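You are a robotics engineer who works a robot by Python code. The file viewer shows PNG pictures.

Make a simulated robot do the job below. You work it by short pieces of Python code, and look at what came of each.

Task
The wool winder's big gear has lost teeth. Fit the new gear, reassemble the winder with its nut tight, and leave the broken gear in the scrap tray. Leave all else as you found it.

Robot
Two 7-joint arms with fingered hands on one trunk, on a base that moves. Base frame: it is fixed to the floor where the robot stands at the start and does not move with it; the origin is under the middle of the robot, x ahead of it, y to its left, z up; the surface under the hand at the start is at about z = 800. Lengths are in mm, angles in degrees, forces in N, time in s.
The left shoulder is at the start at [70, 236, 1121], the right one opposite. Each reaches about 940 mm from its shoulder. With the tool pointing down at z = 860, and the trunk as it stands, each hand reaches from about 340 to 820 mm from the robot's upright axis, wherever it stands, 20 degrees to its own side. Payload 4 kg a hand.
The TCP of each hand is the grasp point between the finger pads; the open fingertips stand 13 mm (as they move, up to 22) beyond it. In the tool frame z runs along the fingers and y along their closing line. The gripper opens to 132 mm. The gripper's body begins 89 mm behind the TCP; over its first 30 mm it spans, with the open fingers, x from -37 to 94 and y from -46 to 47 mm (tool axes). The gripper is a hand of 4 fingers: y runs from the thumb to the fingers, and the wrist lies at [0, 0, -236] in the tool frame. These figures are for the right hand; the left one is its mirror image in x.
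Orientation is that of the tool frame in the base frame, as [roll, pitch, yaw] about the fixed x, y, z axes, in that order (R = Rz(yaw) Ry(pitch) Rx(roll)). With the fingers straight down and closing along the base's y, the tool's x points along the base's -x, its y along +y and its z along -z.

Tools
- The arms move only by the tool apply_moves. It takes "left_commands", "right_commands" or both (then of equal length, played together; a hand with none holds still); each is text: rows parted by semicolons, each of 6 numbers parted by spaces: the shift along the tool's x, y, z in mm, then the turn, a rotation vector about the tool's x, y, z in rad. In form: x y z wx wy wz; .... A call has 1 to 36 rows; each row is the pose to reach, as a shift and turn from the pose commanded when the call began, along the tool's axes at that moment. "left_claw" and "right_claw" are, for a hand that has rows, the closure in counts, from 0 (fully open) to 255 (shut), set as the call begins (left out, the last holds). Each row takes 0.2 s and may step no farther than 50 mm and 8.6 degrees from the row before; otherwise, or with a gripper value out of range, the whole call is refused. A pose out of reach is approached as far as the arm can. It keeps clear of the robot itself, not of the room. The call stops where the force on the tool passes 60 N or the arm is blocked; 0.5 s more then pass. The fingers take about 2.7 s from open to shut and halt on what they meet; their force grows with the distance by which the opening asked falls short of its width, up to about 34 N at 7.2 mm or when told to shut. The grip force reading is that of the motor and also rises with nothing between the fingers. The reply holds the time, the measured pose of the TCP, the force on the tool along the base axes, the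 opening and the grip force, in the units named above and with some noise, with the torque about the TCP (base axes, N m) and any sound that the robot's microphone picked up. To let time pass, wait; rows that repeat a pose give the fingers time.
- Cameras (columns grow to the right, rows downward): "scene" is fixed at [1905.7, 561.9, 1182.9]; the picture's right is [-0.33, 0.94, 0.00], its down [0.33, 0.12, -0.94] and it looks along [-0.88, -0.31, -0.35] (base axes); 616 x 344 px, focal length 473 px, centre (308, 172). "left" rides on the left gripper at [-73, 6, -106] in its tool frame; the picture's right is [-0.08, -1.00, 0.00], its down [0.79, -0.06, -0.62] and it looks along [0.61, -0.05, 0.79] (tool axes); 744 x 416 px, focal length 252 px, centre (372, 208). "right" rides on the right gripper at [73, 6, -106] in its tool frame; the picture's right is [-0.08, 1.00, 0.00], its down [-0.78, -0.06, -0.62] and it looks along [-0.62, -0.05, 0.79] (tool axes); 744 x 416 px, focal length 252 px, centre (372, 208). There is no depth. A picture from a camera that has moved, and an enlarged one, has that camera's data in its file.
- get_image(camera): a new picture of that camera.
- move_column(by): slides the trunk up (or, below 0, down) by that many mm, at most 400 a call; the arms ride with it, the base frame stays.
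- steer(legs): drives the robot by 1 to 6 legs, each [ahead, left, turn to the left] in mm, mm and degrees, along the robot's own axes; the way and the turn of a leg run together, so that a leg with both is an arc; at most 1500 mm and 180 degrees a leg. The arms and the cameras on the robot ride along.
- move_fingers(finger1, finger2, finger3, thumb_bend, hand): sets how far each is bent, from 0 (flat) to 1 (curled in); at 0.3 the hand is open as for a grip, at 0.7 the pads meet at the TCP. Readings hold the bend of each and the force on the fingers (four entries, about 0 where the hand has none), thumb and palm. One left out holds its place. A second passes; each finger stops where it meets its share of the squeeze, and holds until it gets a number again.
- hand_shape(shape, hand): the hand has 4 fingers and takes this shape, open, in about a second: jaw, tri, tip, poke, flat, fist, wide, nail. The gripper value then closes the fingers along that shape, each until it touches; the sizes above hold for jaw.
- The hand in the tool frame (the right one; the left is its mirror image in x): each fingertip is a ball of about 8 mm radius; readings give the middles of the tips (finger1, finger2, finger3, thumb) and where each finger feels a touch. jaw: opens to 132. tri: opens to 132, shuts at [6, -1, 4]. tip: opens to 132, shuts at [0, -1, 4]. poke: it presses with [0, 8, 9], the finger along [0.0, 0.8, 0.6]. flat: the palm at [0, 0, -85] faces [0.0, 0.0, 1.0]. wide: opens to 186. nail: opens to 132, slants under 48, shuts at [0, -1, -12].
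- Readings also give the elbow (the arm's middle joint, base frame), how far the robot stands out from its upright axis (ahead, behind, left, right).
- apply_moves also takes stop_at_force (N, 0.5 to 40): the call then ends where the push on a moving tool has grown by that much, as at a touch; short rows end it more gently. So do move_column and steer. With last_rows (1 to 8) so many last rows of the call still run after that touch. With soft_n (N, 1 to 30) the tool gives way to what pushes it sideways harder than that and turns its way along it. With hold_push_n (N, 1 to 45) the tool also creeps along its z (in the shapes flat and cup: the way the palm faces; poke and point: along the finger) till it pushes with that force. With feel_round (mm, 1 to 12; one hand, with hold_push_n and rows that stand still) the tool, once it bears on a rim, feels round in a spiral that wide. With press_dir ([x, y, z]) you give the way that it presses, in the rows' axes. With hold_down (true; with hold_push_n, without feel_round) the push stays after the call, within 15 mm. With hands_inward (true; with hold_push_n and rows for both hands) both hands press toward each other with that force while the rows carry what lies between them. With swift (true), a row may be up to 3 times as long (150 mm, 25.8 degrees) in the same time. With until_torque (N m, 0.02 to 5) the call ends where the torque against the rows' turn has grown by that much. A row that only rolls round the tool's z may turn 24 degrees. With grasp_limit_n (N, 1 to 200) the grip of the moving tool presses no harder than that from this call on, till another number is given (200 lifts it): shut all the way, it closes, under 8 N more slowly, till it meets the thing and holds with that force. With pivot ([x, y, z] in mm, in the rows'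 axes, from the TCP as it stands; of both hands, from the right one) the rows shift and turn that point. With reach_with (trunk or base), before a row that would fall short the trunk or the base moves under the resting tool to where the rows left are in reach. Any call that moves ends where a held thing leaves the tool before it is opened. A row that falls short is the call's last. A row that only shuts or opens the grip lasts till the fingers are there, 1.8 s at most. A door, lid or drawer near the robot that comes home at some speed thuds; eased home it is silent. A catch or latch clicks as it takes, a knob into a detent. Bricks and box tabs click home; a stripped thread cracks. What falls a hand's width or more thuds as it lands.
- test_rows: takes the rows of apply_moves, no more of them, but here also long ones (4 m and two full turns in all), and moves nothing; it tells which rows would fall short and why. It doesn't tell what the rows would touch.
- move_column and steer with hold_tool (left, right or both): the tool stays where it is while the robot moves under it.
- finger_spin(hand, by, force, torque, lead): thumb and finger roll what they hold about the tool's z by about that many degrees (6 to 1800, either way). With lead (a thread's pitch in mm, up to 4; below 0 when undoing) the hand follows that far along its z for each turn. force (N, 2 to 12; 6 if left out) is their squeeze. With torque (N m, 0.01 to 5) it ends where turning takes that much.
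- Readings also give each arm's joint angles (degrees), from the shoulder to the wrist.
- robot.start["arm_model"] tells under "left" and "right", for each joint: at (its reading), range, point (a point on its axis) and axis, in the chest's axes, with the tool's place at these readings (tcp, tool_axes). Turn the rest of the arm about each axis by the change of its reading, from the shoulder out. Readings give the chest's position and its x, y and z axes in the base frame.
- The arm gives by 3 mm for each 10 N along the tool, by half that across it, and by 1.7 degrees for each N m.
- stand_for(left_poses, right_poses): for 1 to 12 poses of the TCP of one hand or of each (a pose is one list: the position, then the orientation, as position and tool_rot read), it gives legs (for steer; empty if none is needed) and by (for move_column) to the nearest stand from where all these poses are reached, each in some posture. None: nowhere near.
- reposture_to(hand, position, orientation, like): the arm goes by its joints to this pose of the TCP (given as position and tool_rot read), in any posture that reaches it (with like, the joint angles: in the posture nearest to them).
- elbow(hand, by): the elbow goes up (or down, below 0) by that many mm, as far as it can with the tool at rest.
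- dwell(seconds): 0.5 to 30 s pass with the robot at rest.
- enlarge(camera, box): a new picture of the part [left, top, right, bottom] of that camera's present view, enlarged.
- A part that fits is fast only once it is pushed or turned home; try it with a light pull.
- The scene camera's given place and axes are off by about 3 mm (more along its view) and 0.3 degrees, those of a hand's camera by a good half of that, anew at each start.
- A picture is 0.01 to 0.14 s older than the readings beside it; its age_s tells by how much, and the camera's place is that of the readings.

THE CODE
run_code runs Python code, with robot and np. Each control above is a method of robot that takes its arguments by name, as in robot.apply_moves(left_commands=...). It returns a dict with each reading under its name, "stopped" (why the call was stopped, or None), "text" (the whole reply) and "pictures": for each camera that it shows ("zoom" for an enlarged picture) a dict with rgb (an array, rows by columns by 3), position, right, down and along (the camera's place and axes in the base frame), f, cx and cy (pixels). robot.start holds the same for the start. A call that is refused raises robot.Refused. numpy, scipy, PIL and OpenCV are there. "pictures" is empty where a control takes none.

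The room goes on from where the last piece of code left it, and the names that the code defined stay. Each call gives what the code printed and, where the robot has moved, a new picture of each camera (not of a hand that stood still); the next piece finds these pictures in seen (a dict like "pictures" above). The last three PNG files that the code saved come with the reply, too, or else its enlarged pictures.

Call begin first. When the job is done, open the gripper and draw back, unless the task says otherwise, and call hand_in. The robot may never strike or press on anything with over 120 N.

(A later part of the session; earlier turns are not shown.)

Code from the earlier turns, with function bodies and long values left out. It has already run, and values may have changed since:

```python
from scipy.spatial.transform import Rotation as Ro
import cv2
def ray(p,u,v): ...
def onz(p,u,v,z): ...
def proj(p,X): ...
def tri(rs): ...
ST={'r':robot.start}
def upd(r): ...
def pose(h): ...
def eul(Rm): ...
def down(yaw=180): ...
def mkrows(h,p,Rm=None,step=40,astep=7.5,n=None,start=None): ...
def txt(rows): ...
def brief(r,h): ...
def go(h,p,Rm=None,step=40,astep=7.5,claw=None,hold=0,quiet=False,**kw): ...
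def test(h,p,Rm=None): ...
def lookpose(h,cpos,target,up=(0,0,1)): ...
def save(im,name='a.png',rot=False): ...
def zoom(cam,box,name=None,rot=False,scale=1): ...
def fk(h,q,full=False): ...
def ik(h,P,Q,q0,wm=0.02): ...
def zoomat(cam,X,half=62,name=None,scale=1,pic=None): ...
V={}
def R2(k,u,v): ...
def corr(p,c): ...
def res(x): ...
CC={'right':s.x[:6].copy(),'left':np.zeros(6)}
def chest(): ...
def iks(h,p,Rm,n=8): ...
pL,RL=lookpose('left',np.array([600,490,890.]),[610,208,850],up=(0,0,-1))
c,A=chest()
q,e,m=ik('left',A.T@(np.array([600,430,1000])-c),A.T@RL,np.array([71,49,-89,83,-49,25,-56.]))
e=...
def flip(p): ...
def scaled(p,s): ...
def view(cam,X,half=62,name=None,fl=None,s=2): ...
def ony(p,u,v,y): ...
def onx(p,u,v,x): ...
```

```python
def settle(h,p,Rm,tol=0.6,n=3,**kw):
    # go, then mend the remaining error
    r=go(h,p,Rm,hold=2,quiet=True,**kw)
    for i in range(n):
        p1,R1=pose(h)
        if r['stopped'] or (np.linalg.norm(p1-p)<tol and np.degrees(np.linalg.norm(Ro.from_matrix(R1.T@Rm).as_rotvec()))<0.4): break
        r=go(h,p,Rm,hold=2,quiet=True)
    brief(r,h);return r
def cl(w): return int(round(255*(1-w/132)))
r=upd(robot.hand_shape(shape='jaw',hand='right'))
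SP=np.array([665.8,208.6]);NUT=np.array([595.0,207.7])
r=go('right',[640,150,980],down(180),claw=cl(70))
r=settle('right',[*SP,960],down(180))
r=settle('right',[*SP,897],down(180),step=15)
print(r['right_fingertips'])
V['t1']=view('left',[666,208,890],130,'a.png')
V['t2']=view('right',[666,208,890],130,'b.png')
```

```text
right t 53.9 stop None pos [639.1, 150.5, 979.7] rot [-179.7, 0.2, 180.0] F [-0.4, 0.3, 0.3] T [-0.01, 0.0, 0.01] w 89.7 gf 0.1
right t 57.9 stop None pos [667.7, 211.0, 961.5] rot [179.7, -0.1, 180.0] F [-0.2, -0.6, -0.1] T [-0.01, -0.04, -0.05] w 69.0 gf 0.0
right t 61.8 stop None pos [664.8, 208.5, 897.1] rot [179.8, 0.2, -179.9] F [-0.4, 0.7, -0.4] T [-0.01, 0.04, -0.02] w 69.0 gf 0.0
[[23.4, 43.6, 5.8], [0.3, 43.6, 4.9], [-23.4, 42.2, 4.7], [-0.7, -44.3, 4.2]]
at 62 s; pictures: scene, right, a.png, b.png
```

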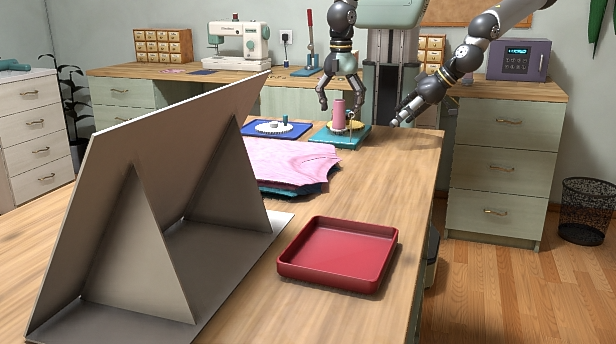

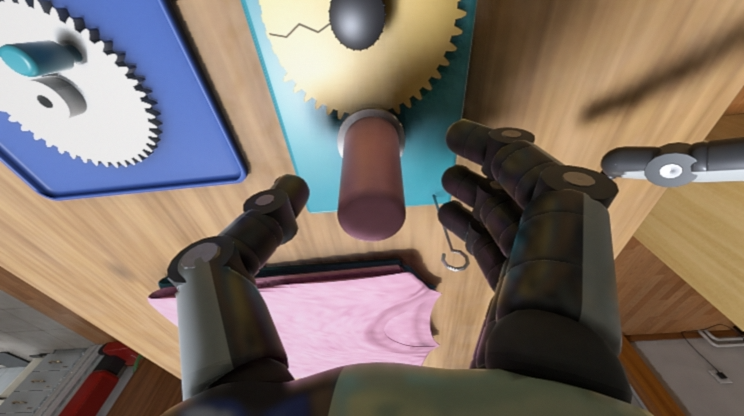

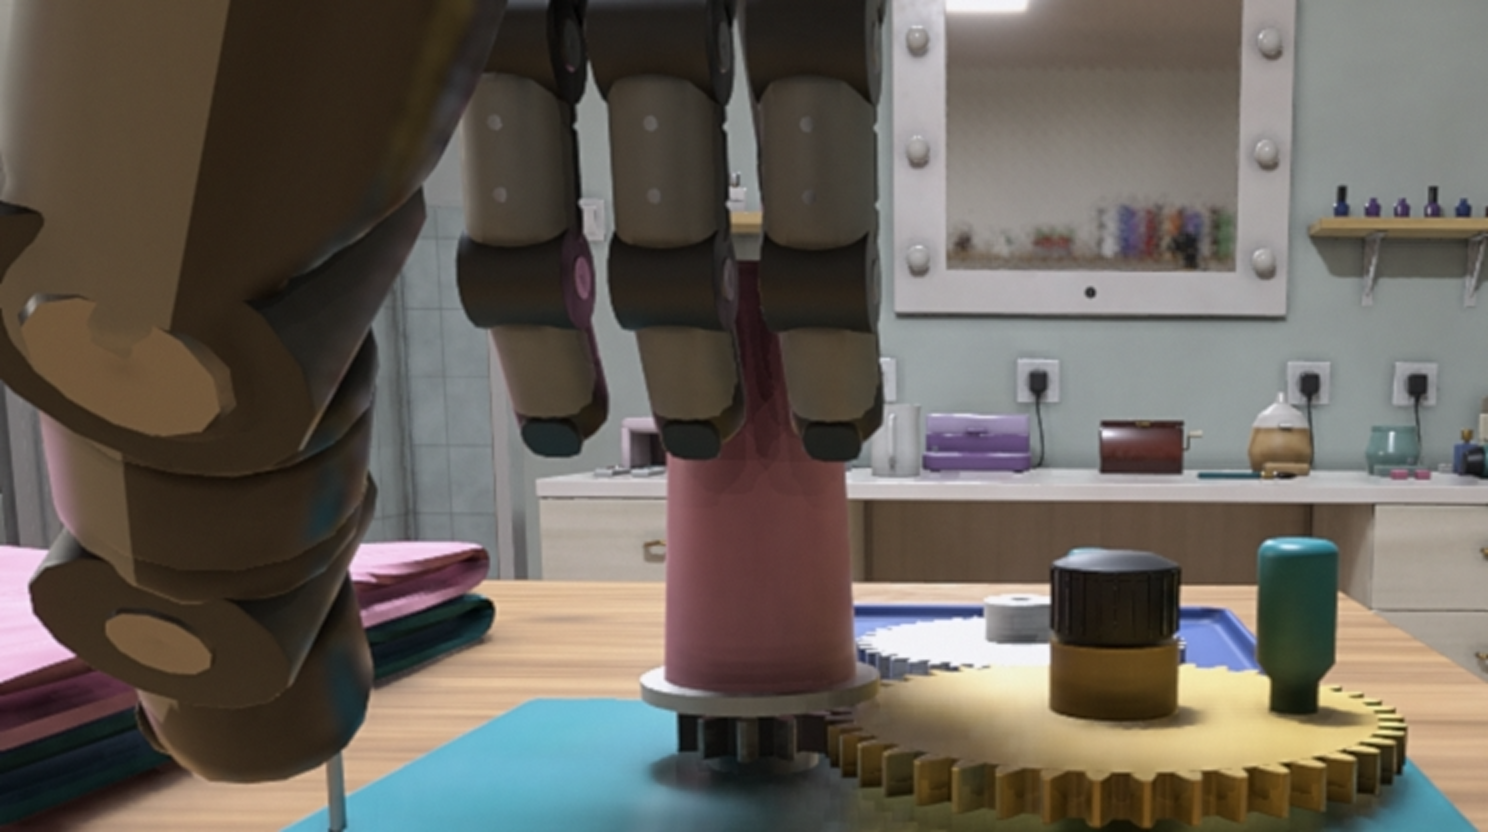

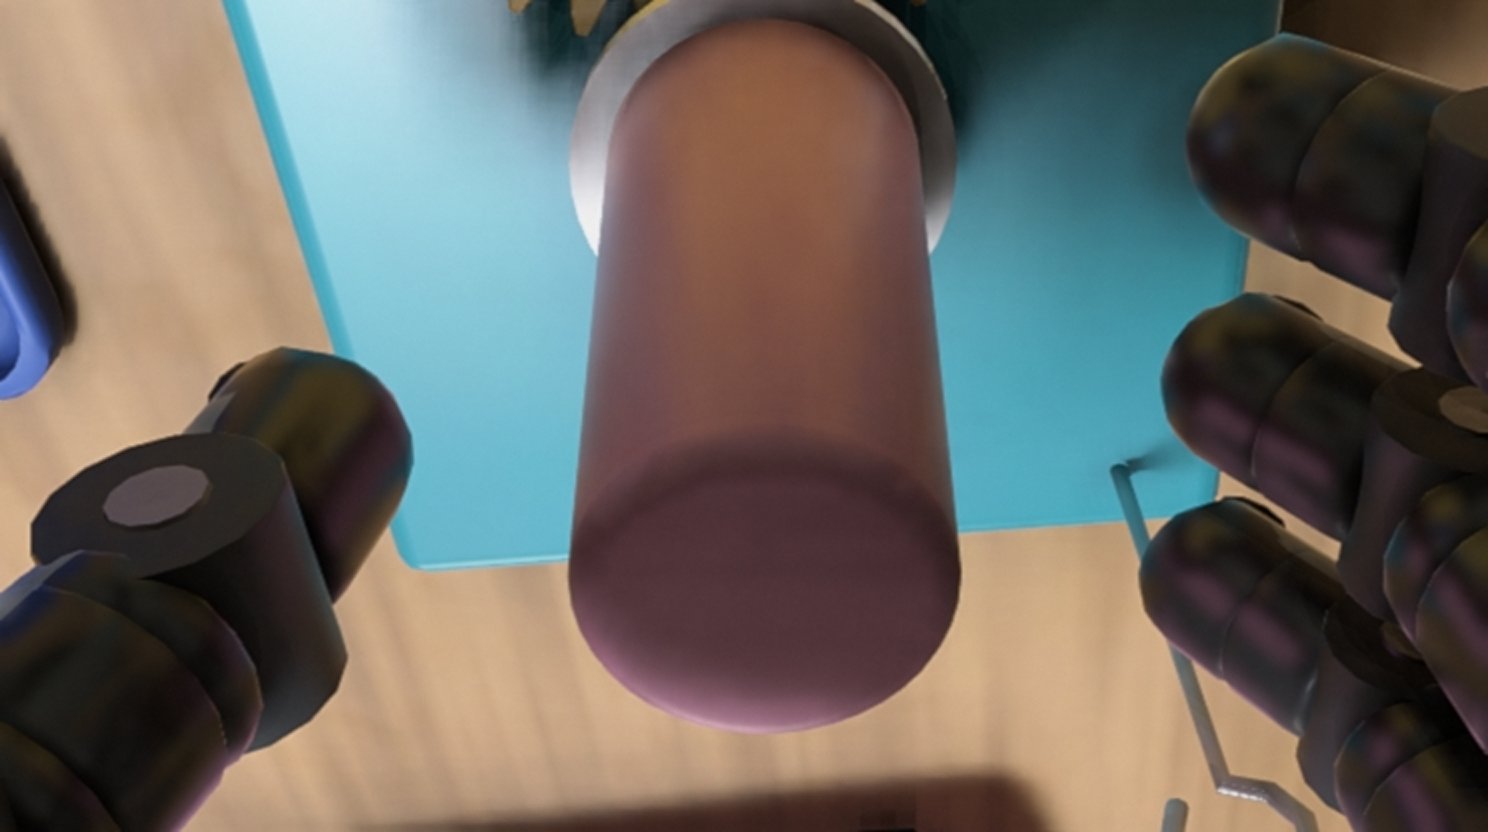

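```python
for i in range(4):
    r=upd(robot.dwell(seconds=0.5));brief(r,'right')
def rel(h,d=(0,0,0),w=(0,0,0),n=1,hold=2,claw=None,quiet=False,**kw):
    # shift d (base axes, mm) and turn w (base axes, deg) from the commanded pose
    p0,R0=pose(h);dd=R0.T@np.array(d,float);ww=R0.T@np.radians(np.array(w,float))
    rows=[np.r_[dd*(i+1)/n,ww*(i+1)/n] for i in range(n)];rows+=[rows[-1]]*hold
    a={h+'_commands':txt(rows)}
    if claw is not None: a[h+'_claw']=int(claw)
    r=upd(robot.apply_moves(**a,**kw))
    if not quiet: brief(r,h)
    return r
for d in (1,1,1,-1,-1,-1,0,1): rel('right',(d,0,0))
print(ony(V['t1'],690,440,208.5+48),onz(V['t2'],765,585,916))
```

```text
right t 62.3 stop None pos [664.8, 208.5, 897.1] rot [179.8, 0.2, -179.9] F [-0.2, 0.2, 0.4] T [-0.01, 0.01, 0.01] w 69.0 gf 0.0
right t 62.8 stop None pos [664.9, 208.5, 897.1] rot [179.8, 0.2, -179.9] F [0.5, 0.5, -0.3] T [-0.01, -0.02, 0.0] w 69.0 gf 0.0
right t 63.3 stop None pos [664.9, 208.5, 897.1] rot [179.8, 0.2, -179.9] F [0.4, 0.0, 0.9] T [-0.03, -0.02, -0.02] w 69.0 gf 0.1
right t 63.9 stop None pos [664.9, 208.5, 897.1] rot [179.8, 0.2, -179.9] F [-0.5, 0.5, -0.3] T [0.01, 0.03, -0.05] w 69.0 gf 0.0
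right t 64.6 stop None pos [667.8, 210.1, 895.8] rot [179.8, 0.2, -179.9] F [0.1, 0.2, 0.5] T [0.0, -0.01, -0.01] w 69.0 gf 0.1
right t 65.3 stop None pos [668.3, 209.6, 895.5] rot [179.8, 0.2, 180.0] F [0.8, 0.8, 0.5] T [0.0, 0.01, 0.0] w 69.0 gf 0.1
right t 66.0 stop None pos [668.1, 207.7, 896.5] rot [179.8, 0.2, -179.9] F [-0.6, 1.0, -0.1] T [0.04, 0.03, 0.05] w 69.0 gf 0.1
right t 66.7 stop None pos [668.0, 208.2, 896.5] rot [179.8, 0.2, 180.0] F [0.2, 0.2, -1.2] T [0.0, 0.01, 0.01] w 69.0 gf 0.0
right t 67.4 stop None pos [664.5, 208.4, 897.7] rot [179.8, 0.2, 180.0] F [0.7, -1.1, -0.1] T [-0.04, 0.02, -0.02] w 69.0 gf 0.1
right t 68.1 stop None pos [665.0, 207.6, 896.2] rot [179.8, 0.2, 180.0] F [0.1, 0.4, 0.0] T [0.0, 0.01, -0.03] w 69.0 gf 0.1
right t 68.8 stop None pos [665.0, 207.7, 896.1] rot [179.8, 0.2, -179.9] F [-0.2, 0.2, 1.3] T [-0.02, 0.01, -0.02] w 69.0 gf 0.0
right t 69.5 stop None pos [665.1, 207.7, 896.1] rot [179.8, 0.2, -179.9] F [0.5, -0.5, 0.0] T [-0.02, -0.01, -0.02] w 69.0 gf 0.0
[663.37 256.5  886.34] [666.03 209.13 916.  ]
at 70 s; pictures: scene
```

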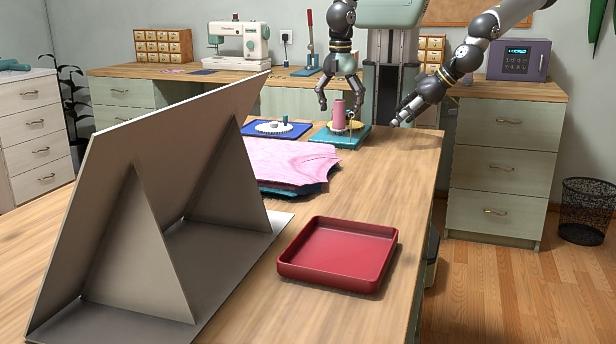

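```python
def nudge(h,p,tol=0.7,n=6,gain=0.6,zt=1.5,**kw):
    p=np.array(p,float)
    for i in range(n):
        e=p-pose(h)[0]
        if np.linalg.norm(e[:2])<tol and abs(e[2])<zt: break
        r=rel(h,e*gain,quiet=True,**kw);print('   ',r[h+'_position'],r[h+'_contact_force'])
        if r['stopped']: break
    brief(ST['r'],h)
nudge('right',[666,209.6,896])
r=rel('right',claw=255,hold=8,grasp_limit_n=10)
print(r['text'])
```

```text
[666.1, 209.0, 897.1] [-1.0, 0.0, 1.1]
right t 70.2 stop None pos [666.1, 209.0, 897.1] rot [179.8, 0.2, -179.9] F [-1.0, 0.0, 1.1] T [-0.02, 0.0, -0.02] w 69.0 gf 0.2
right t 73.8 stop None pos [666.0, 208.5, 897.0] rot [179.8, 0.2, 180.0] F [-0.1, -1.3, 0.4] T [0.02, 0.0, 0.02] w 19.4 gf 7.0
clock: 73.8
left_position: [601.9, 365.1, 865.0]
left_tool_rot: [-176.4, -43.6, -93.8]
left_contact_force: [-0.7, 1.0, 0.0]
left_mean force: [0.1, 0.08, 0.08]
left_torque: [-0.02, -0.03, 0.0]
left_gripper_width: 131.9
left_gripper_force: 0.1
left_shape: jaw
left_bend: [0.3, 0.3, 0.3, 0.3]
left_finger forces: [0.1, 0.1, 0.1, 0.1, 0.0, 0.1]
left_fingertips: [[-23.3, 74.5, 5.1], [-0.1, 74.1, 5.4], [22.9, 73.5, 5.4], [-0.6, -75.5, 3.5]]
left_joint angles: [76.5, 50.2, -97.4, 86.4, -43.7, 26.7, -51.8]
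left_elbow: [345.2, 691.7, 1199.2]
right_position: [666.0, 208.5, 897.0]
right_tool_rot: [179.8, 0.2, 180.0]
right_contact_force: [-0.1, -1.3, 0.4]
right_mean force: [0.0, -0.34, 0.05]
right_torque: [0.02, 0.0, 0.02]
right_gripper_width: 19.4
right_gripper_force: 7.0
right_shape: jaw
right_bend: [0.71, 0.61, 0.72, 0.61]
right_finger forces: [0.8, 3.7, 0.4, 0.1, 5.7, 0.0]
right_fingertips: [[22.9, 6.1, 4.4], [-0.8, 23.3, 6.0], [-23.1, 6.3, 3.2], [-0.5, -23.4, 3.6]]
right_touch: [[15.4, 4.6, 5.7], [1.3, 17.0, 6.0], [-16.0, 3.4, 3.8], [-0.1, -16.4, 4.2]]
right_joint angles: [98.0, -4.3, -121.4, 54.7, -66.9, 24.3, 61.8]
right_elbow: [443.7, 29.2, 1292.0]
right joints allow a turn about the tool's z of: [120.0, -250.0]
trunk travel left (down, up): [-740.0, 200.0]
robot x, y, heading: [30.8, 212.1, -0.1]
stands out: [687.0, 288.0, 558.0, 298.0]
chest position: [36.6, 214.2, 1259.9]
chest axes: [[1.0, -0.0033, -0.0043], [0.0033, 1.0, -0.0012], [0.0043, 0.0012, 1.0]]
at 74 s; pictures: scene, right
```

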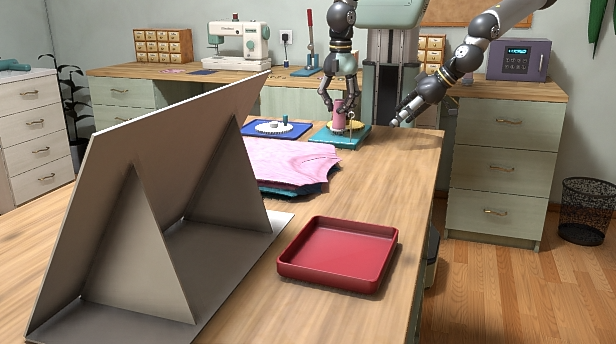

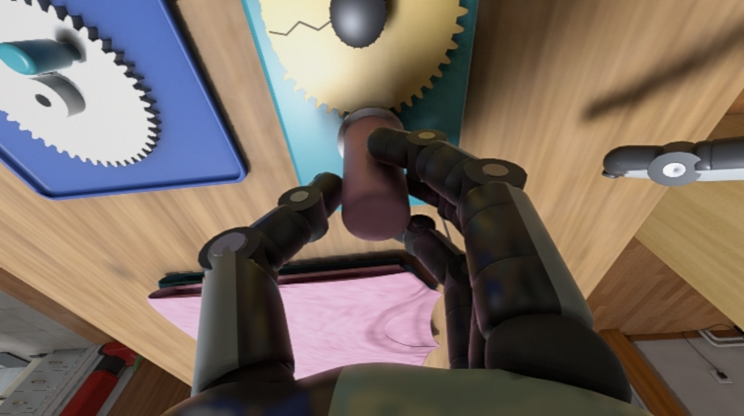

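```python
r=rel('right',(0,0,25),n=8,stop_at_force=8);print(r.get('right_mean force'),r['right_finger forces'])
V['t1']=view('left',[640,208,860],130,'a.png')
```

```text
right t 76.1 stop None pos [667.3, 209.1, 922.1] rot [-179.9, 0.2, 179.8] F [0.4, 0.3, -1.1] T [0.03, -0.01, 0.04] w 17.2 gf 7.2
[-0.01, -0.2, -0.59] [1.2, 4.9, 0.7, 0.1, 5.5, 0.1]
at 76 s; pictures: scene, right, a.png
```

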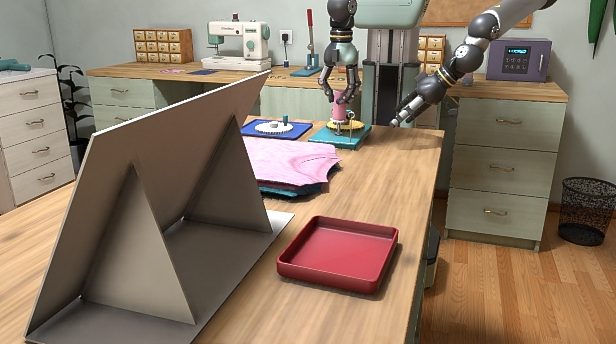

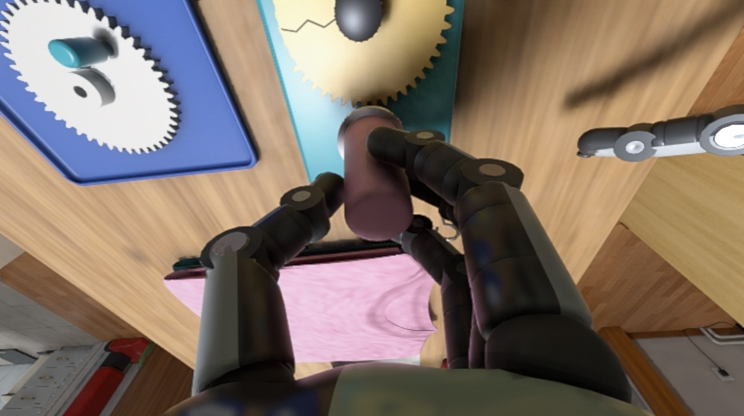

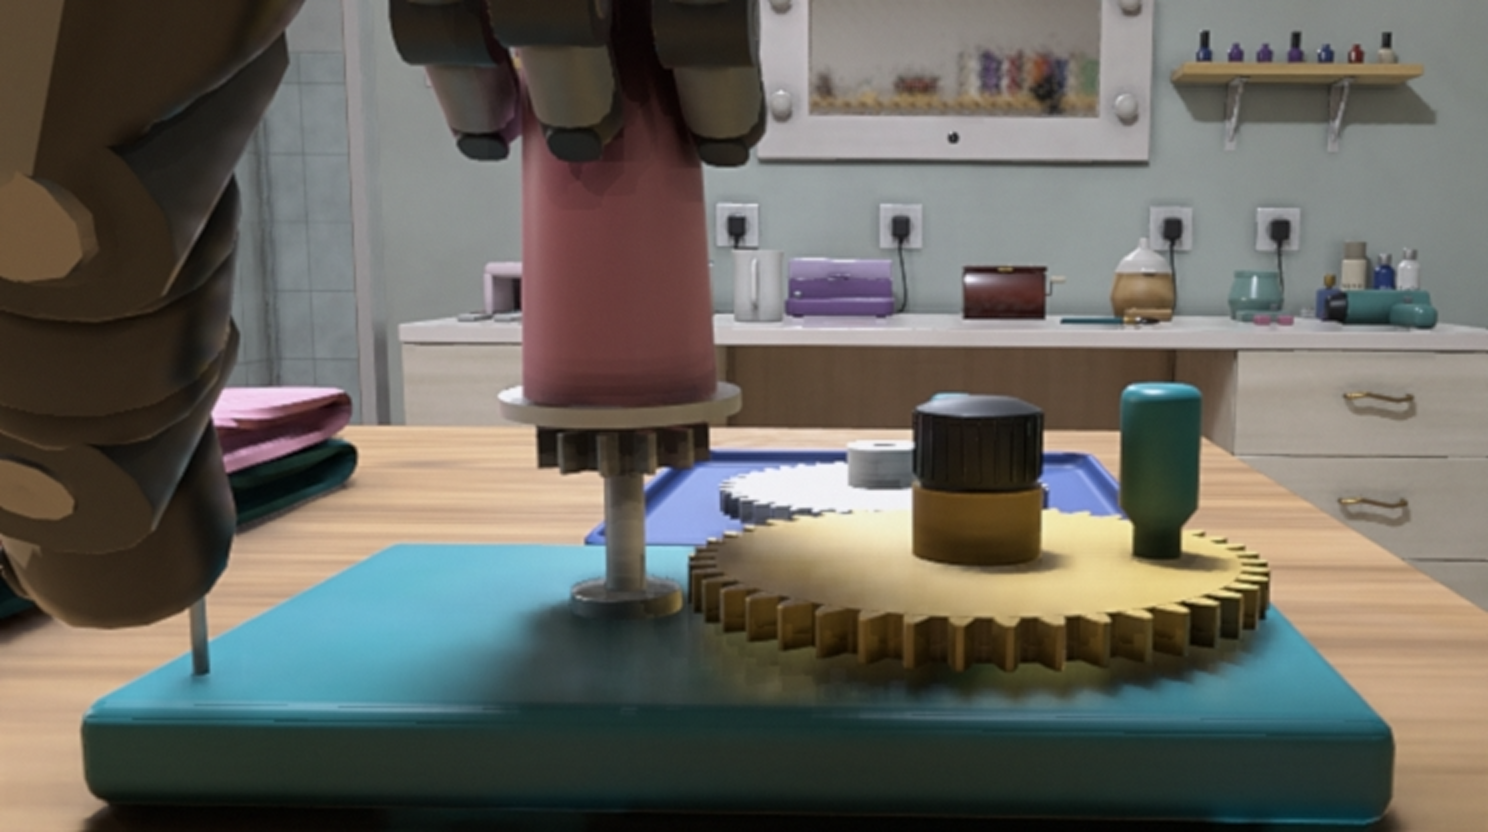

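```python
r=rel('right',(-0.7,-0.3,55),n=11,stop_at_force=8);print(r.get('right_mean force'),r['right_finger forces'])
V['t1']=view('left',[640,208,880],130,'a.png')
```

```text
right t 78.9 stop None pos [664.1, 208.7, 978.0] rot [-179.9, 0.2, 179.8] F [-0.7, 0.3, -0.4] T [0.03, 0.0, 0.01] w 17.0 gf 9.5
[0.41, -0.21, -0.73] [1.4, 6.1, 1.0, 0.0, 7.8, 0.0]
at 79 s; pictures: scene, right, a.png
```

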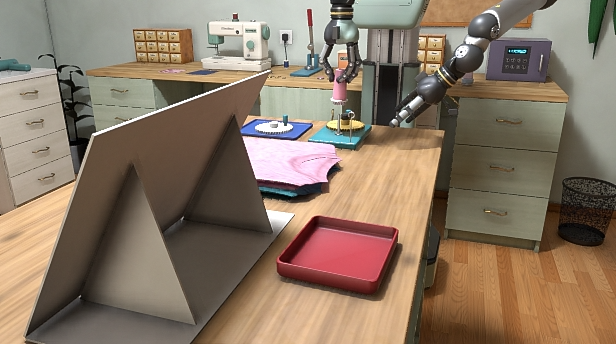

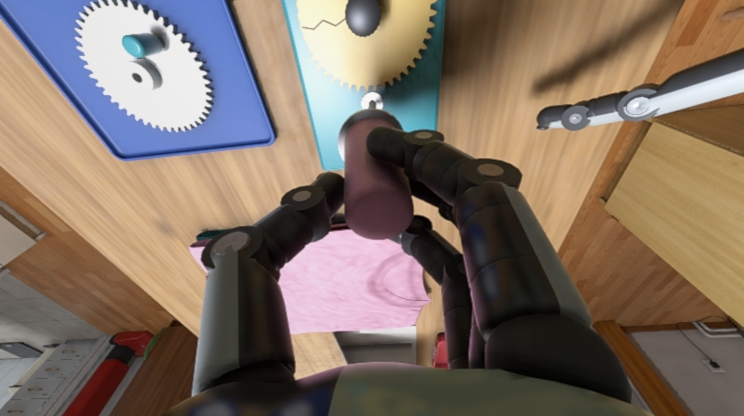

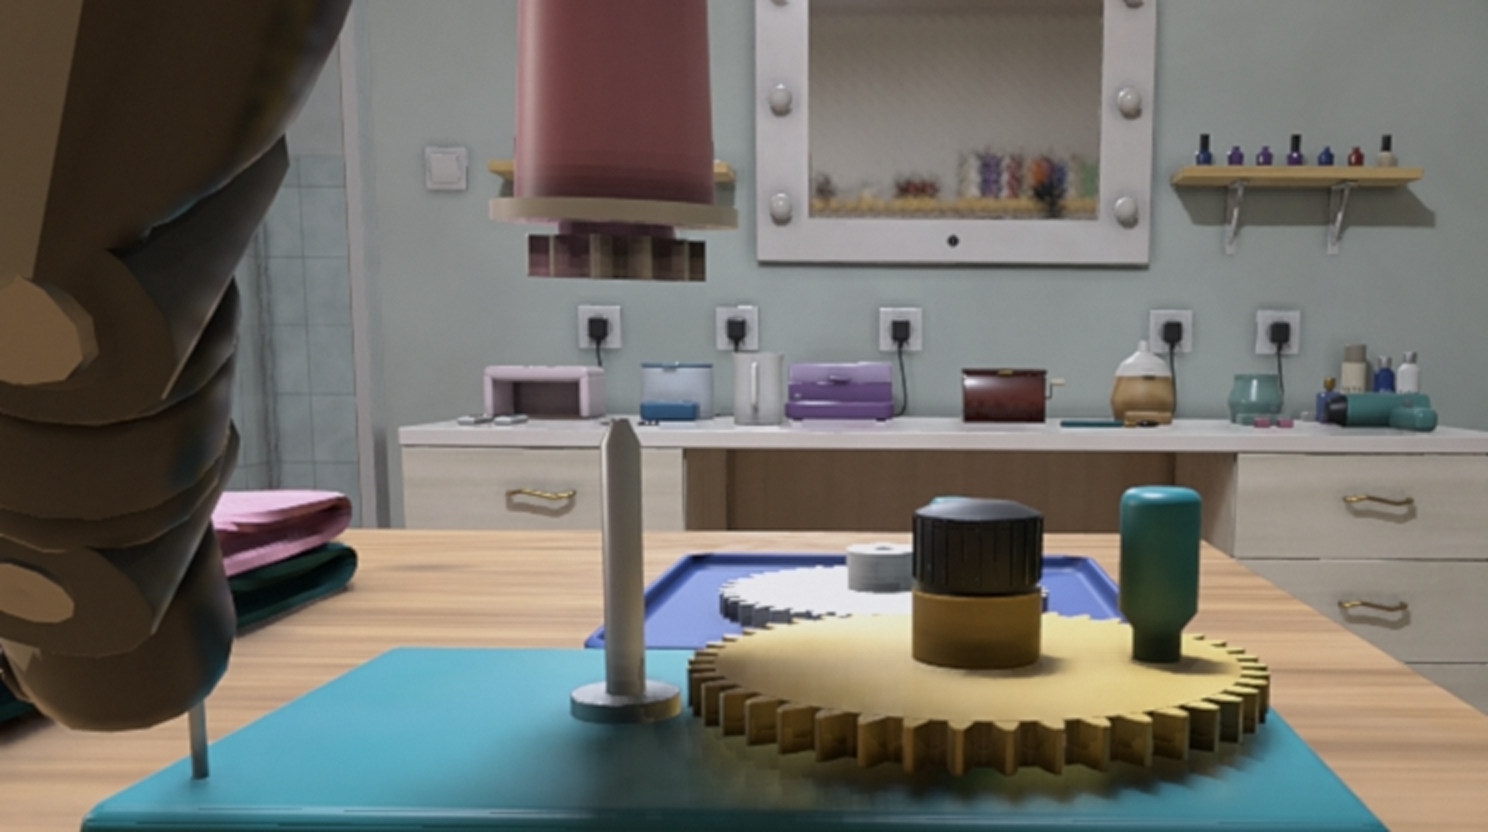

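```python
r=go('right',[720,-175,978],down(180),step=25,hold=2)
r=go('right',[720,-175,900],down(180),step=15,hold=3);print(r.get('right_mean force'),r['right_finger forces'])
```

```text
right t 83.5 stop None pos [719.9, -174.2, 977.2] rot [-179.9, 0.1, 179.8] F [0.9, 0.6, -1.0] T [0.01, 0.0, 0.0] w 16.6 gf 9.7
right t 85.6 stop None pos [721.8, -174.5, 898.9] rot [-179.9, -0.1, -179.6] F [-0.8, -1.3, -0.6] T [-0.01, 0.0, 0.01] w 17.4 gf 7.0
[-0.14, -0.26, -0.61] [1.0, 5.9, 0.9, 0.1, 5.6, 0.1]
at 86 s; pictures: scene, right
```

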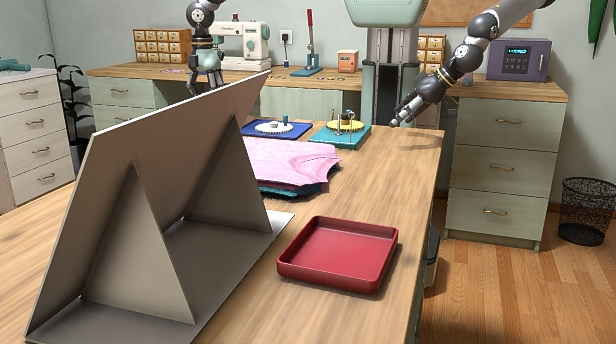

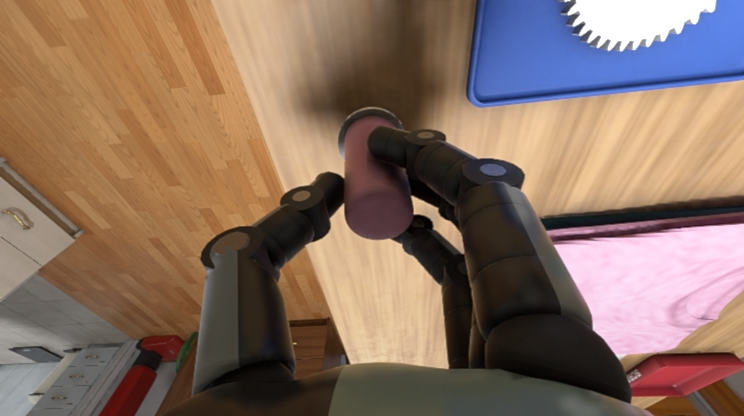

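```python
r=go('right',[745,-150,885],down(180),step=15,hold=2)
r=rel('right',(0,0,-20),n=20,hold=0,stop_at_force=2)
r=upd(robot.dwell(seconds=0.5));brief(r,'right');print(r.get('right_mean force'),r['right_finger forces'],r['right_fingertips'])
```

```text
right t 87.6 stop None pos [745.2, -148.6, 885.9] rot [180.0, -0.2, 179.8] F [0.3, -0.2, -0.9] T [-0.02, -0.04, 0.06] w 16.1 gf 10.0
right t 91.4 stop stopped in row 17 (right hand): the force on the tool changed by as much as was asked; the commanded pose now lies on the row's line, as far along as the tool got pos [746.6, -150.1, 872.9] rot [180.0, -0.2, 179.8] F [0.1, -0.3, -0.1] T [-0.03, -0.01, -0.01] w 15.8 gf 9.7
right t 91.9 stop None pos [746.6, -150.1, 872.9] rot [180.0, -0.2, 179.8] F [0.2, 0.3, 0.8] T [0.02, 0.02, 0.0] w 15.8 gf 10.1
[-0.06, -0.08, 0.66] [1.4, 7.1, 1.2, 0.0, 8.7, 0.0] [[22.6, 5.2, 5.2], [-0.8, 23.3, 6.0], [-23.9, 2.0, 4.2], [0.4, -22.9, 4.0]]
at 92 s; pictures: scene, right
```

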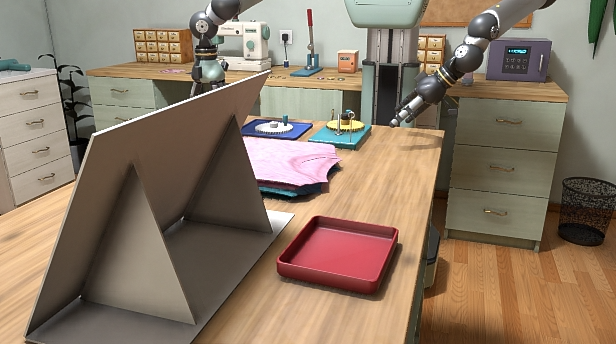

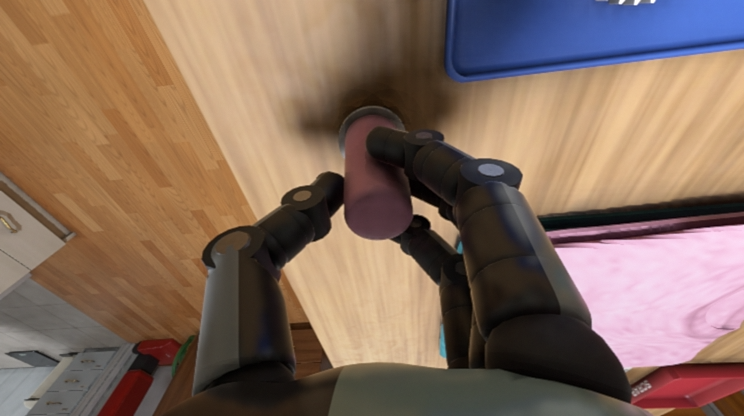

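```python
SPOOL_PARK=pose('right')[0].copy()
r=rel('right',claw=cl(70),hold=6);print(r['right_fingertips'])
V['sp0']=view('right',[746,-150,870],130,'a.png')
r=rel('right',(0,0,80),n=5)
```

```text
right t 95.3 stop None pos [746.7, -150.2, 872.8] rot [180.0, -0.2, 179.8] F [0.2, 0.2, 0.2] T [0.01, 0.02, 0.02] w 70.1 gf 0.0
[[24.2, 43.4, 5.2], [-0.3, 44.2, 4.9], [-23.9, 43.3, 5.2], [-0.1, -44.5, 4.2]]
right t 96.8 stop None pos [745.0, -149.2, 952.3] rot [180.0, -0.1, 179.8] F [-0.8, 0.4, 0.7] T [0.0, 0.02, 0.0] w 70.1 gf 0.1
at 97 s; pictures: scene, right, a.png
```

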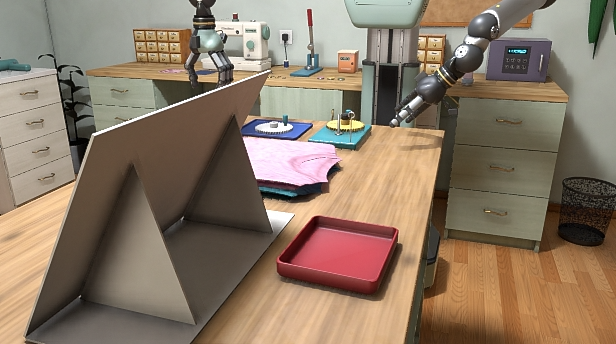

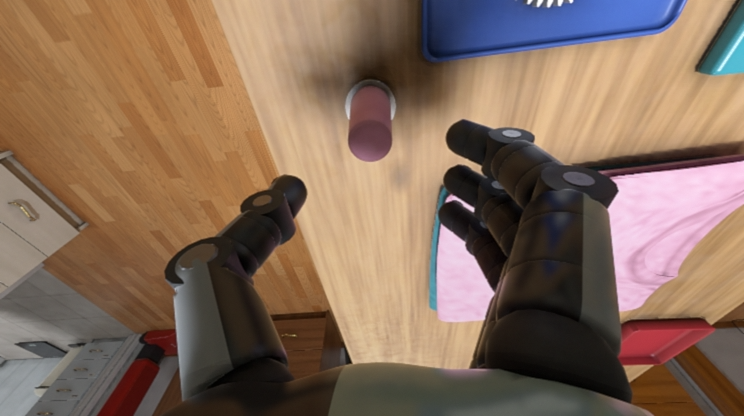

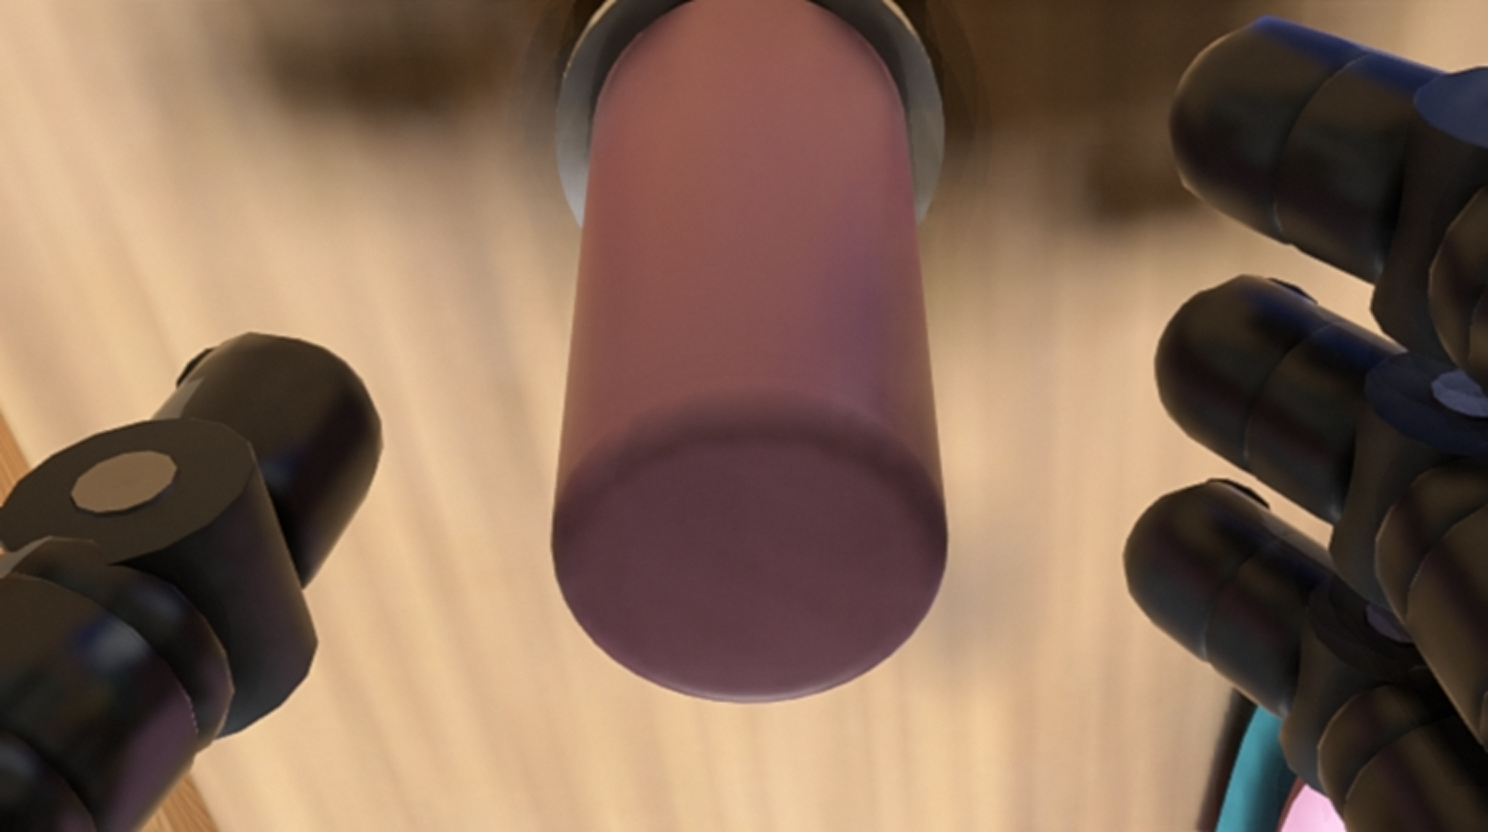

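```python
r=go('right',[610,0,950],down(180),step=30,hold=2)
V['G1']=view('right',[624,0,815],110,'c.png')
r=upd(robot.hand_shape(shape='tip',hand='right'))
r=go('right',[*NUT,930],down(180),step=30,claw=cl(46),hold=6)
r=go('right',[*NUT,885],down(180),step=15,hold=2)
print(r['right_fingertips'])
V['t1']=view('left',[595,208,865],90,'a.png')
V['t2']=view('right',[595,208,860],110,'b.png')
```

```text
right t 99.6 stop None pos [611.0, -1.2, 952.0] rot [179.6, -0.1, -179.8] F [-0.2, 0.3, -0.8] T [-0.06, -0.01, 0.0] w 70.1 gf 0.0
right t 103.5 stop None pos [594.2, 208.3, 927.0] rot [-179.7, 0.2, 179.8] F [0.1, 0.7, 0.1] T [-0.01, 0.0, -0.01] w 46.7 gf 0.2
right t 104.7 stop None pos [595.4, 208.5, 885.7] rot [179.9, -0.1, 179.9] F [-0.7, -0.5, 0.3] T [0.02, 0.02, 0.02] w 46.7 gf 0.0
[[22.5, 102.9, -12.9], [-0.2, 31.0, 4.7], [-22.3, 101.7, -12.1], [0.4, -33.6, 4.4]]
at 105 s; pictures: scene, right, c.png, a.png, b.png
```

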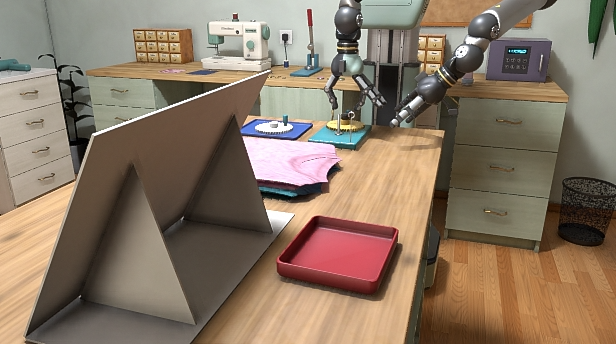

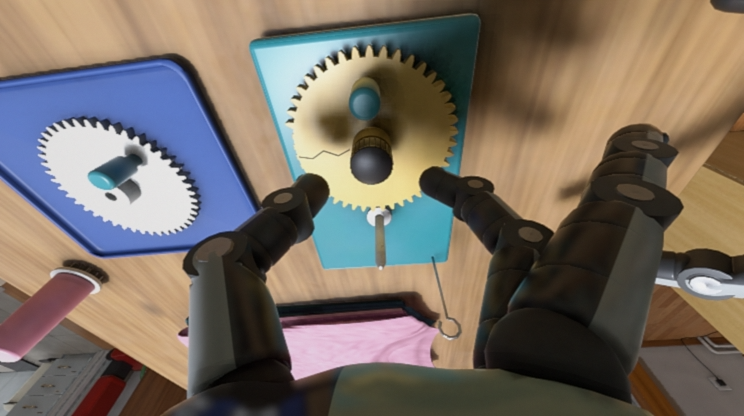

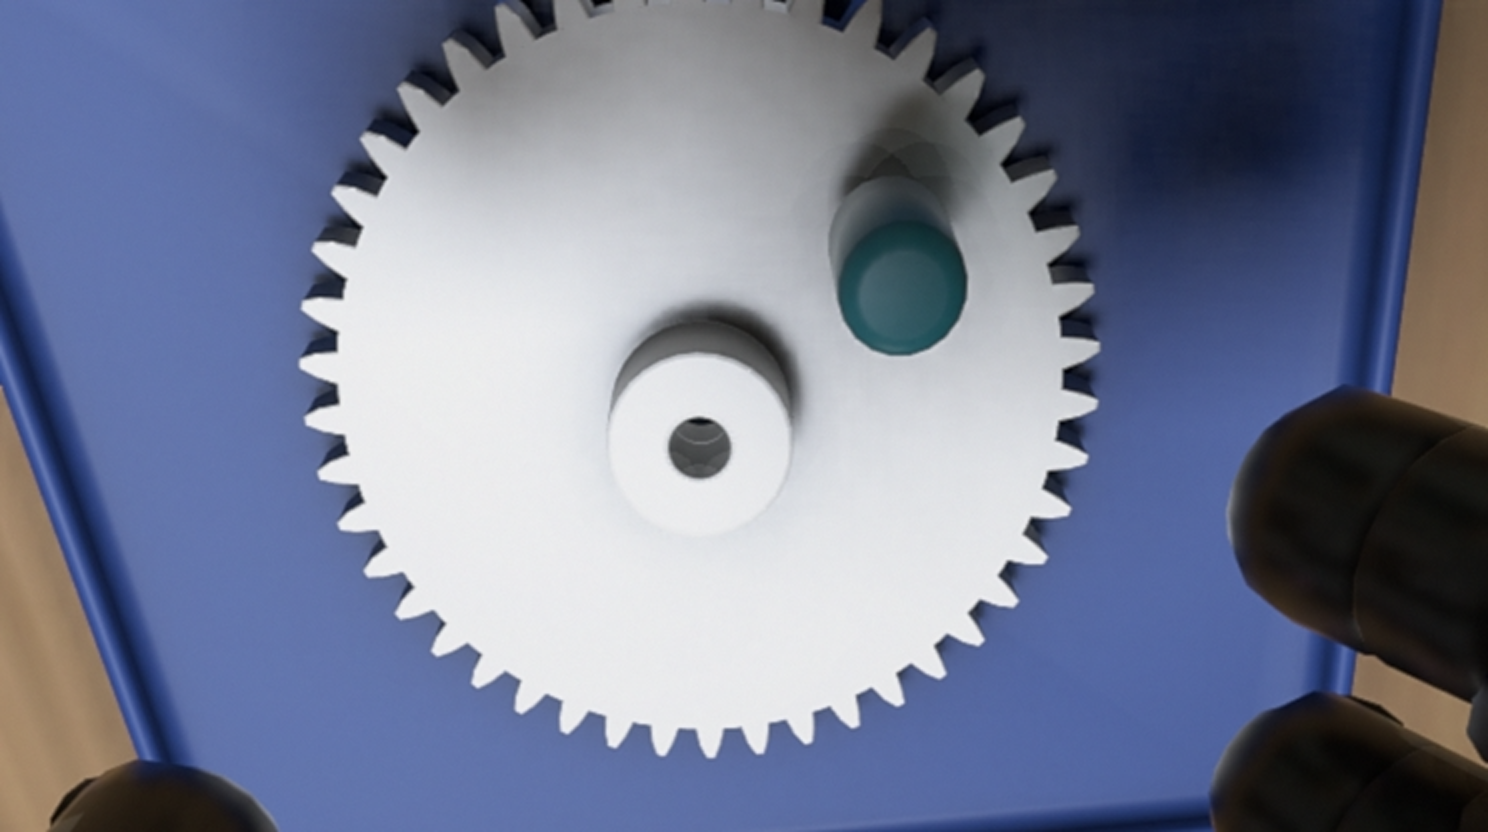

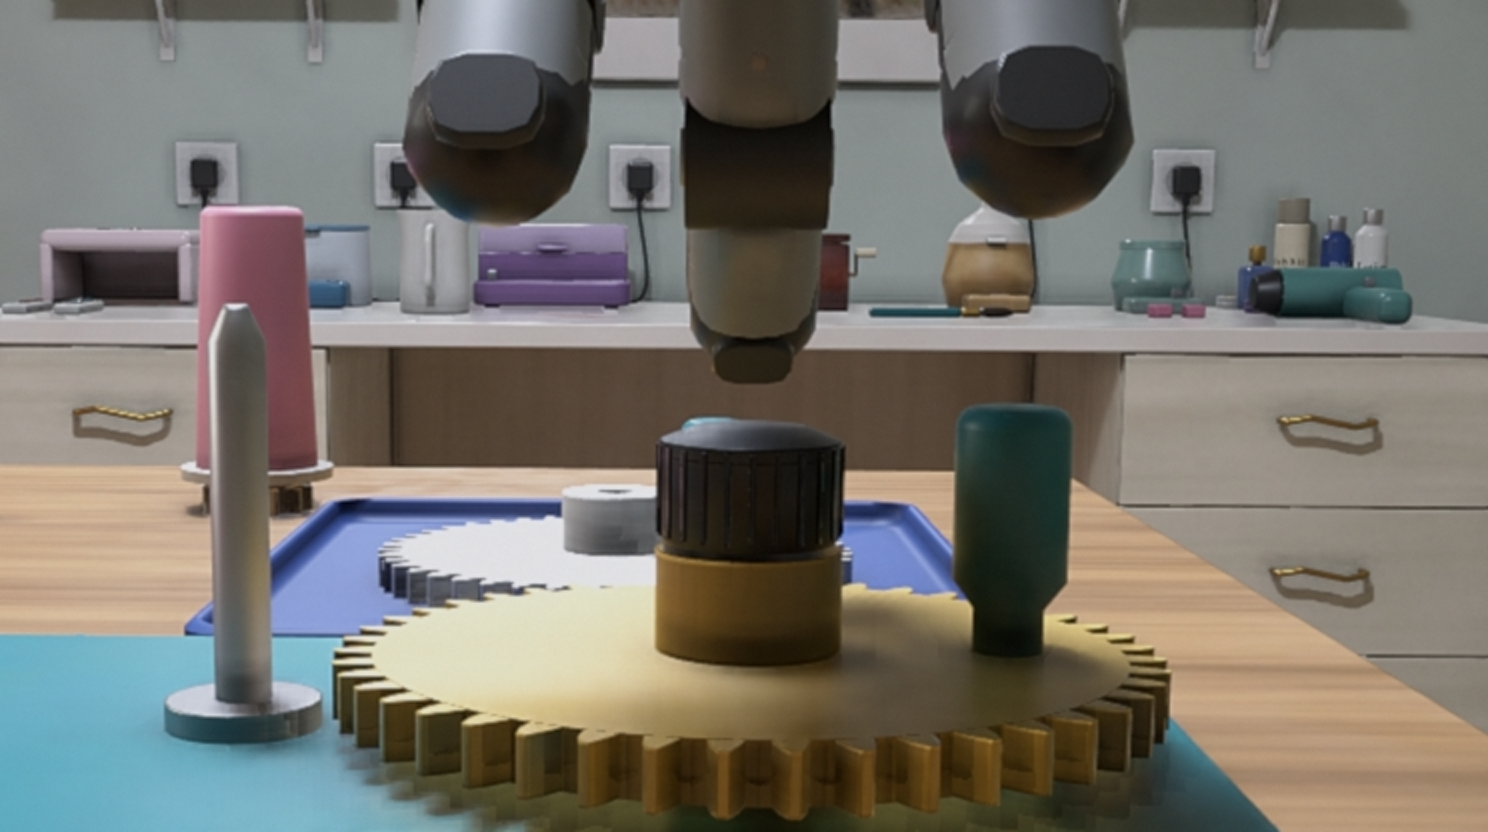

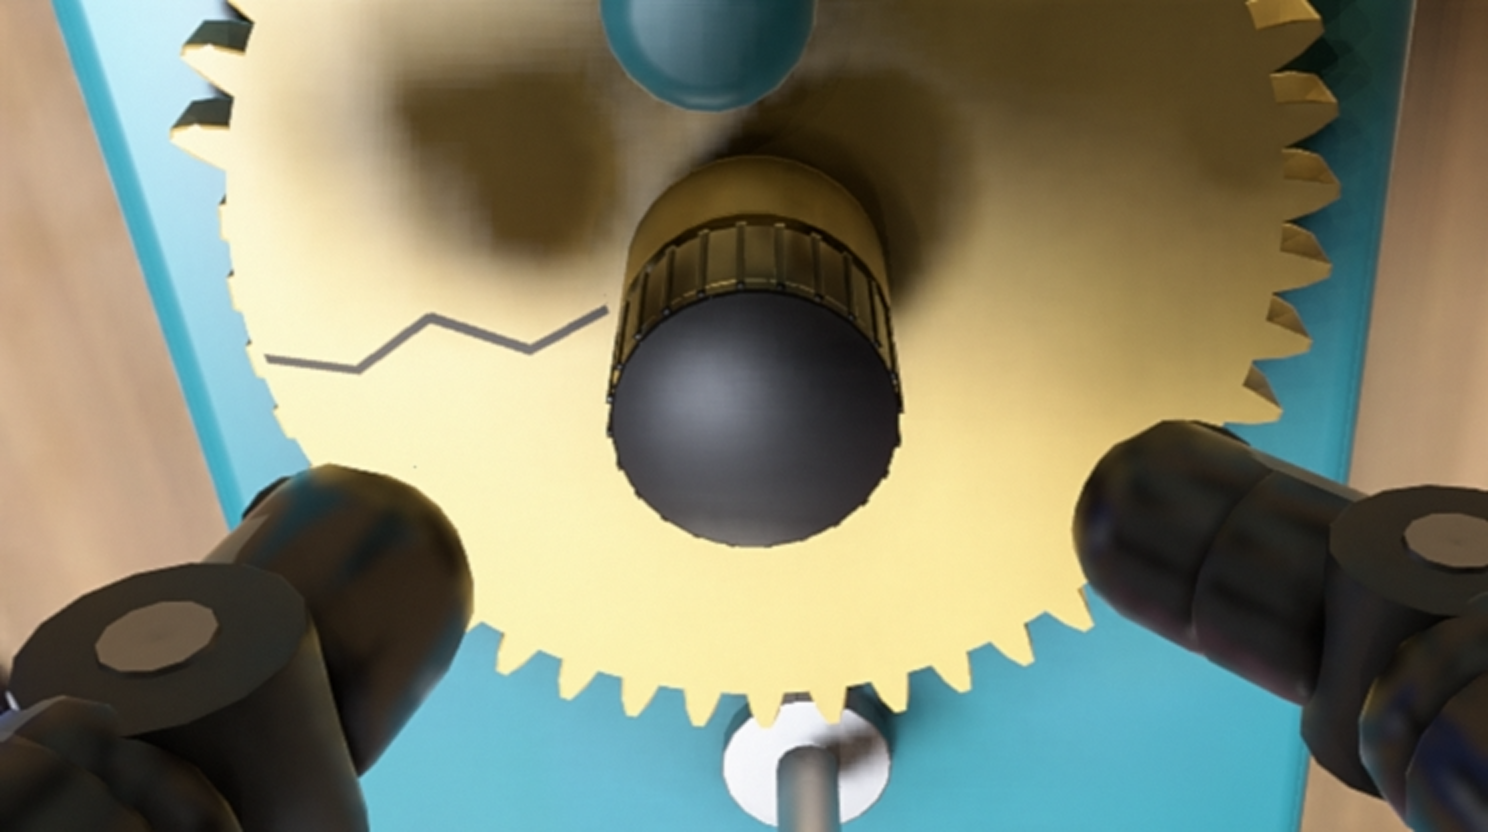

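```python
print(onz(V['t2'],755,420,860),onz(V['G1'],700,447,825),onz(V['G1'],903,288,844))
REF=view('left',[625,208,840],140)
r=go('right',[595.1,208.3,859],down(180),step=8,hold=2,stop_at_force=5)
nudge('right',[595.1,208.3,859],zt=1)
r=rel('right',claw=255,hold=6,grasp_limit_n=16)
print(r.get('right_mean force'),r['right_finger forces'],r['right_fingertips'],r.get('right_touch'))
V['t1']=view('left',[595,208,855],90,'a.png')
V['t2']=view('right',[595,208,855],110,'b.png')
```

```text
[596.29 207.8  860.  ] [625.66  -7.17 825.  ] [600.98  19.94 844.  ]
right t 106.4 stop None pos [595.1, 206.2, 858.9] rot [-180.0, -0.1, -179.7] F [0.6, -0.4, 0.4] T [-0.01, 0.01, 0.02] w 46.7 gf 0.0
    [596.2, 208.2, 858.5] [-0.4, -0.9, -0.5]
    [595.9, 208.9, 858.7] [0.5, -0.5, 0.2]
    [594.9, 208.1, 858.9] [0.9, -0.2, 0.6]
right t 108.4 stop None pos [594.9, 208.1, 858.9] rot [-180.0, -0.1, -179.8] F [0.9, -0.2, 0.6] T [0.01, 0.02, 0.02] w 46.7 gf 0.0
right t 111.4 stop None pos [594.6, 207.9, 858.8] rot [-180.0, -0.1, -179.8] F [-1.4, -0.4, -0.7] T [0.01, 0.02, -0.02] w 20.1 gf 7.0
[-0.86, -0.41, 0.16] [0.1, 6.7, 0.0, 0.0, 7.3, 0.0] [[23.0, 76.5, 4.2], [-0.1, 17.5, 5.4], [-22.9, 84.2, 1.7], [-0.5, -21.1, 4.2]] [None, [-1.0, 12.5, 4.9], None, [-2.0, -14.2, 3.8]]
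at 111 s; pictures: scene, right, a.png, b.png
```

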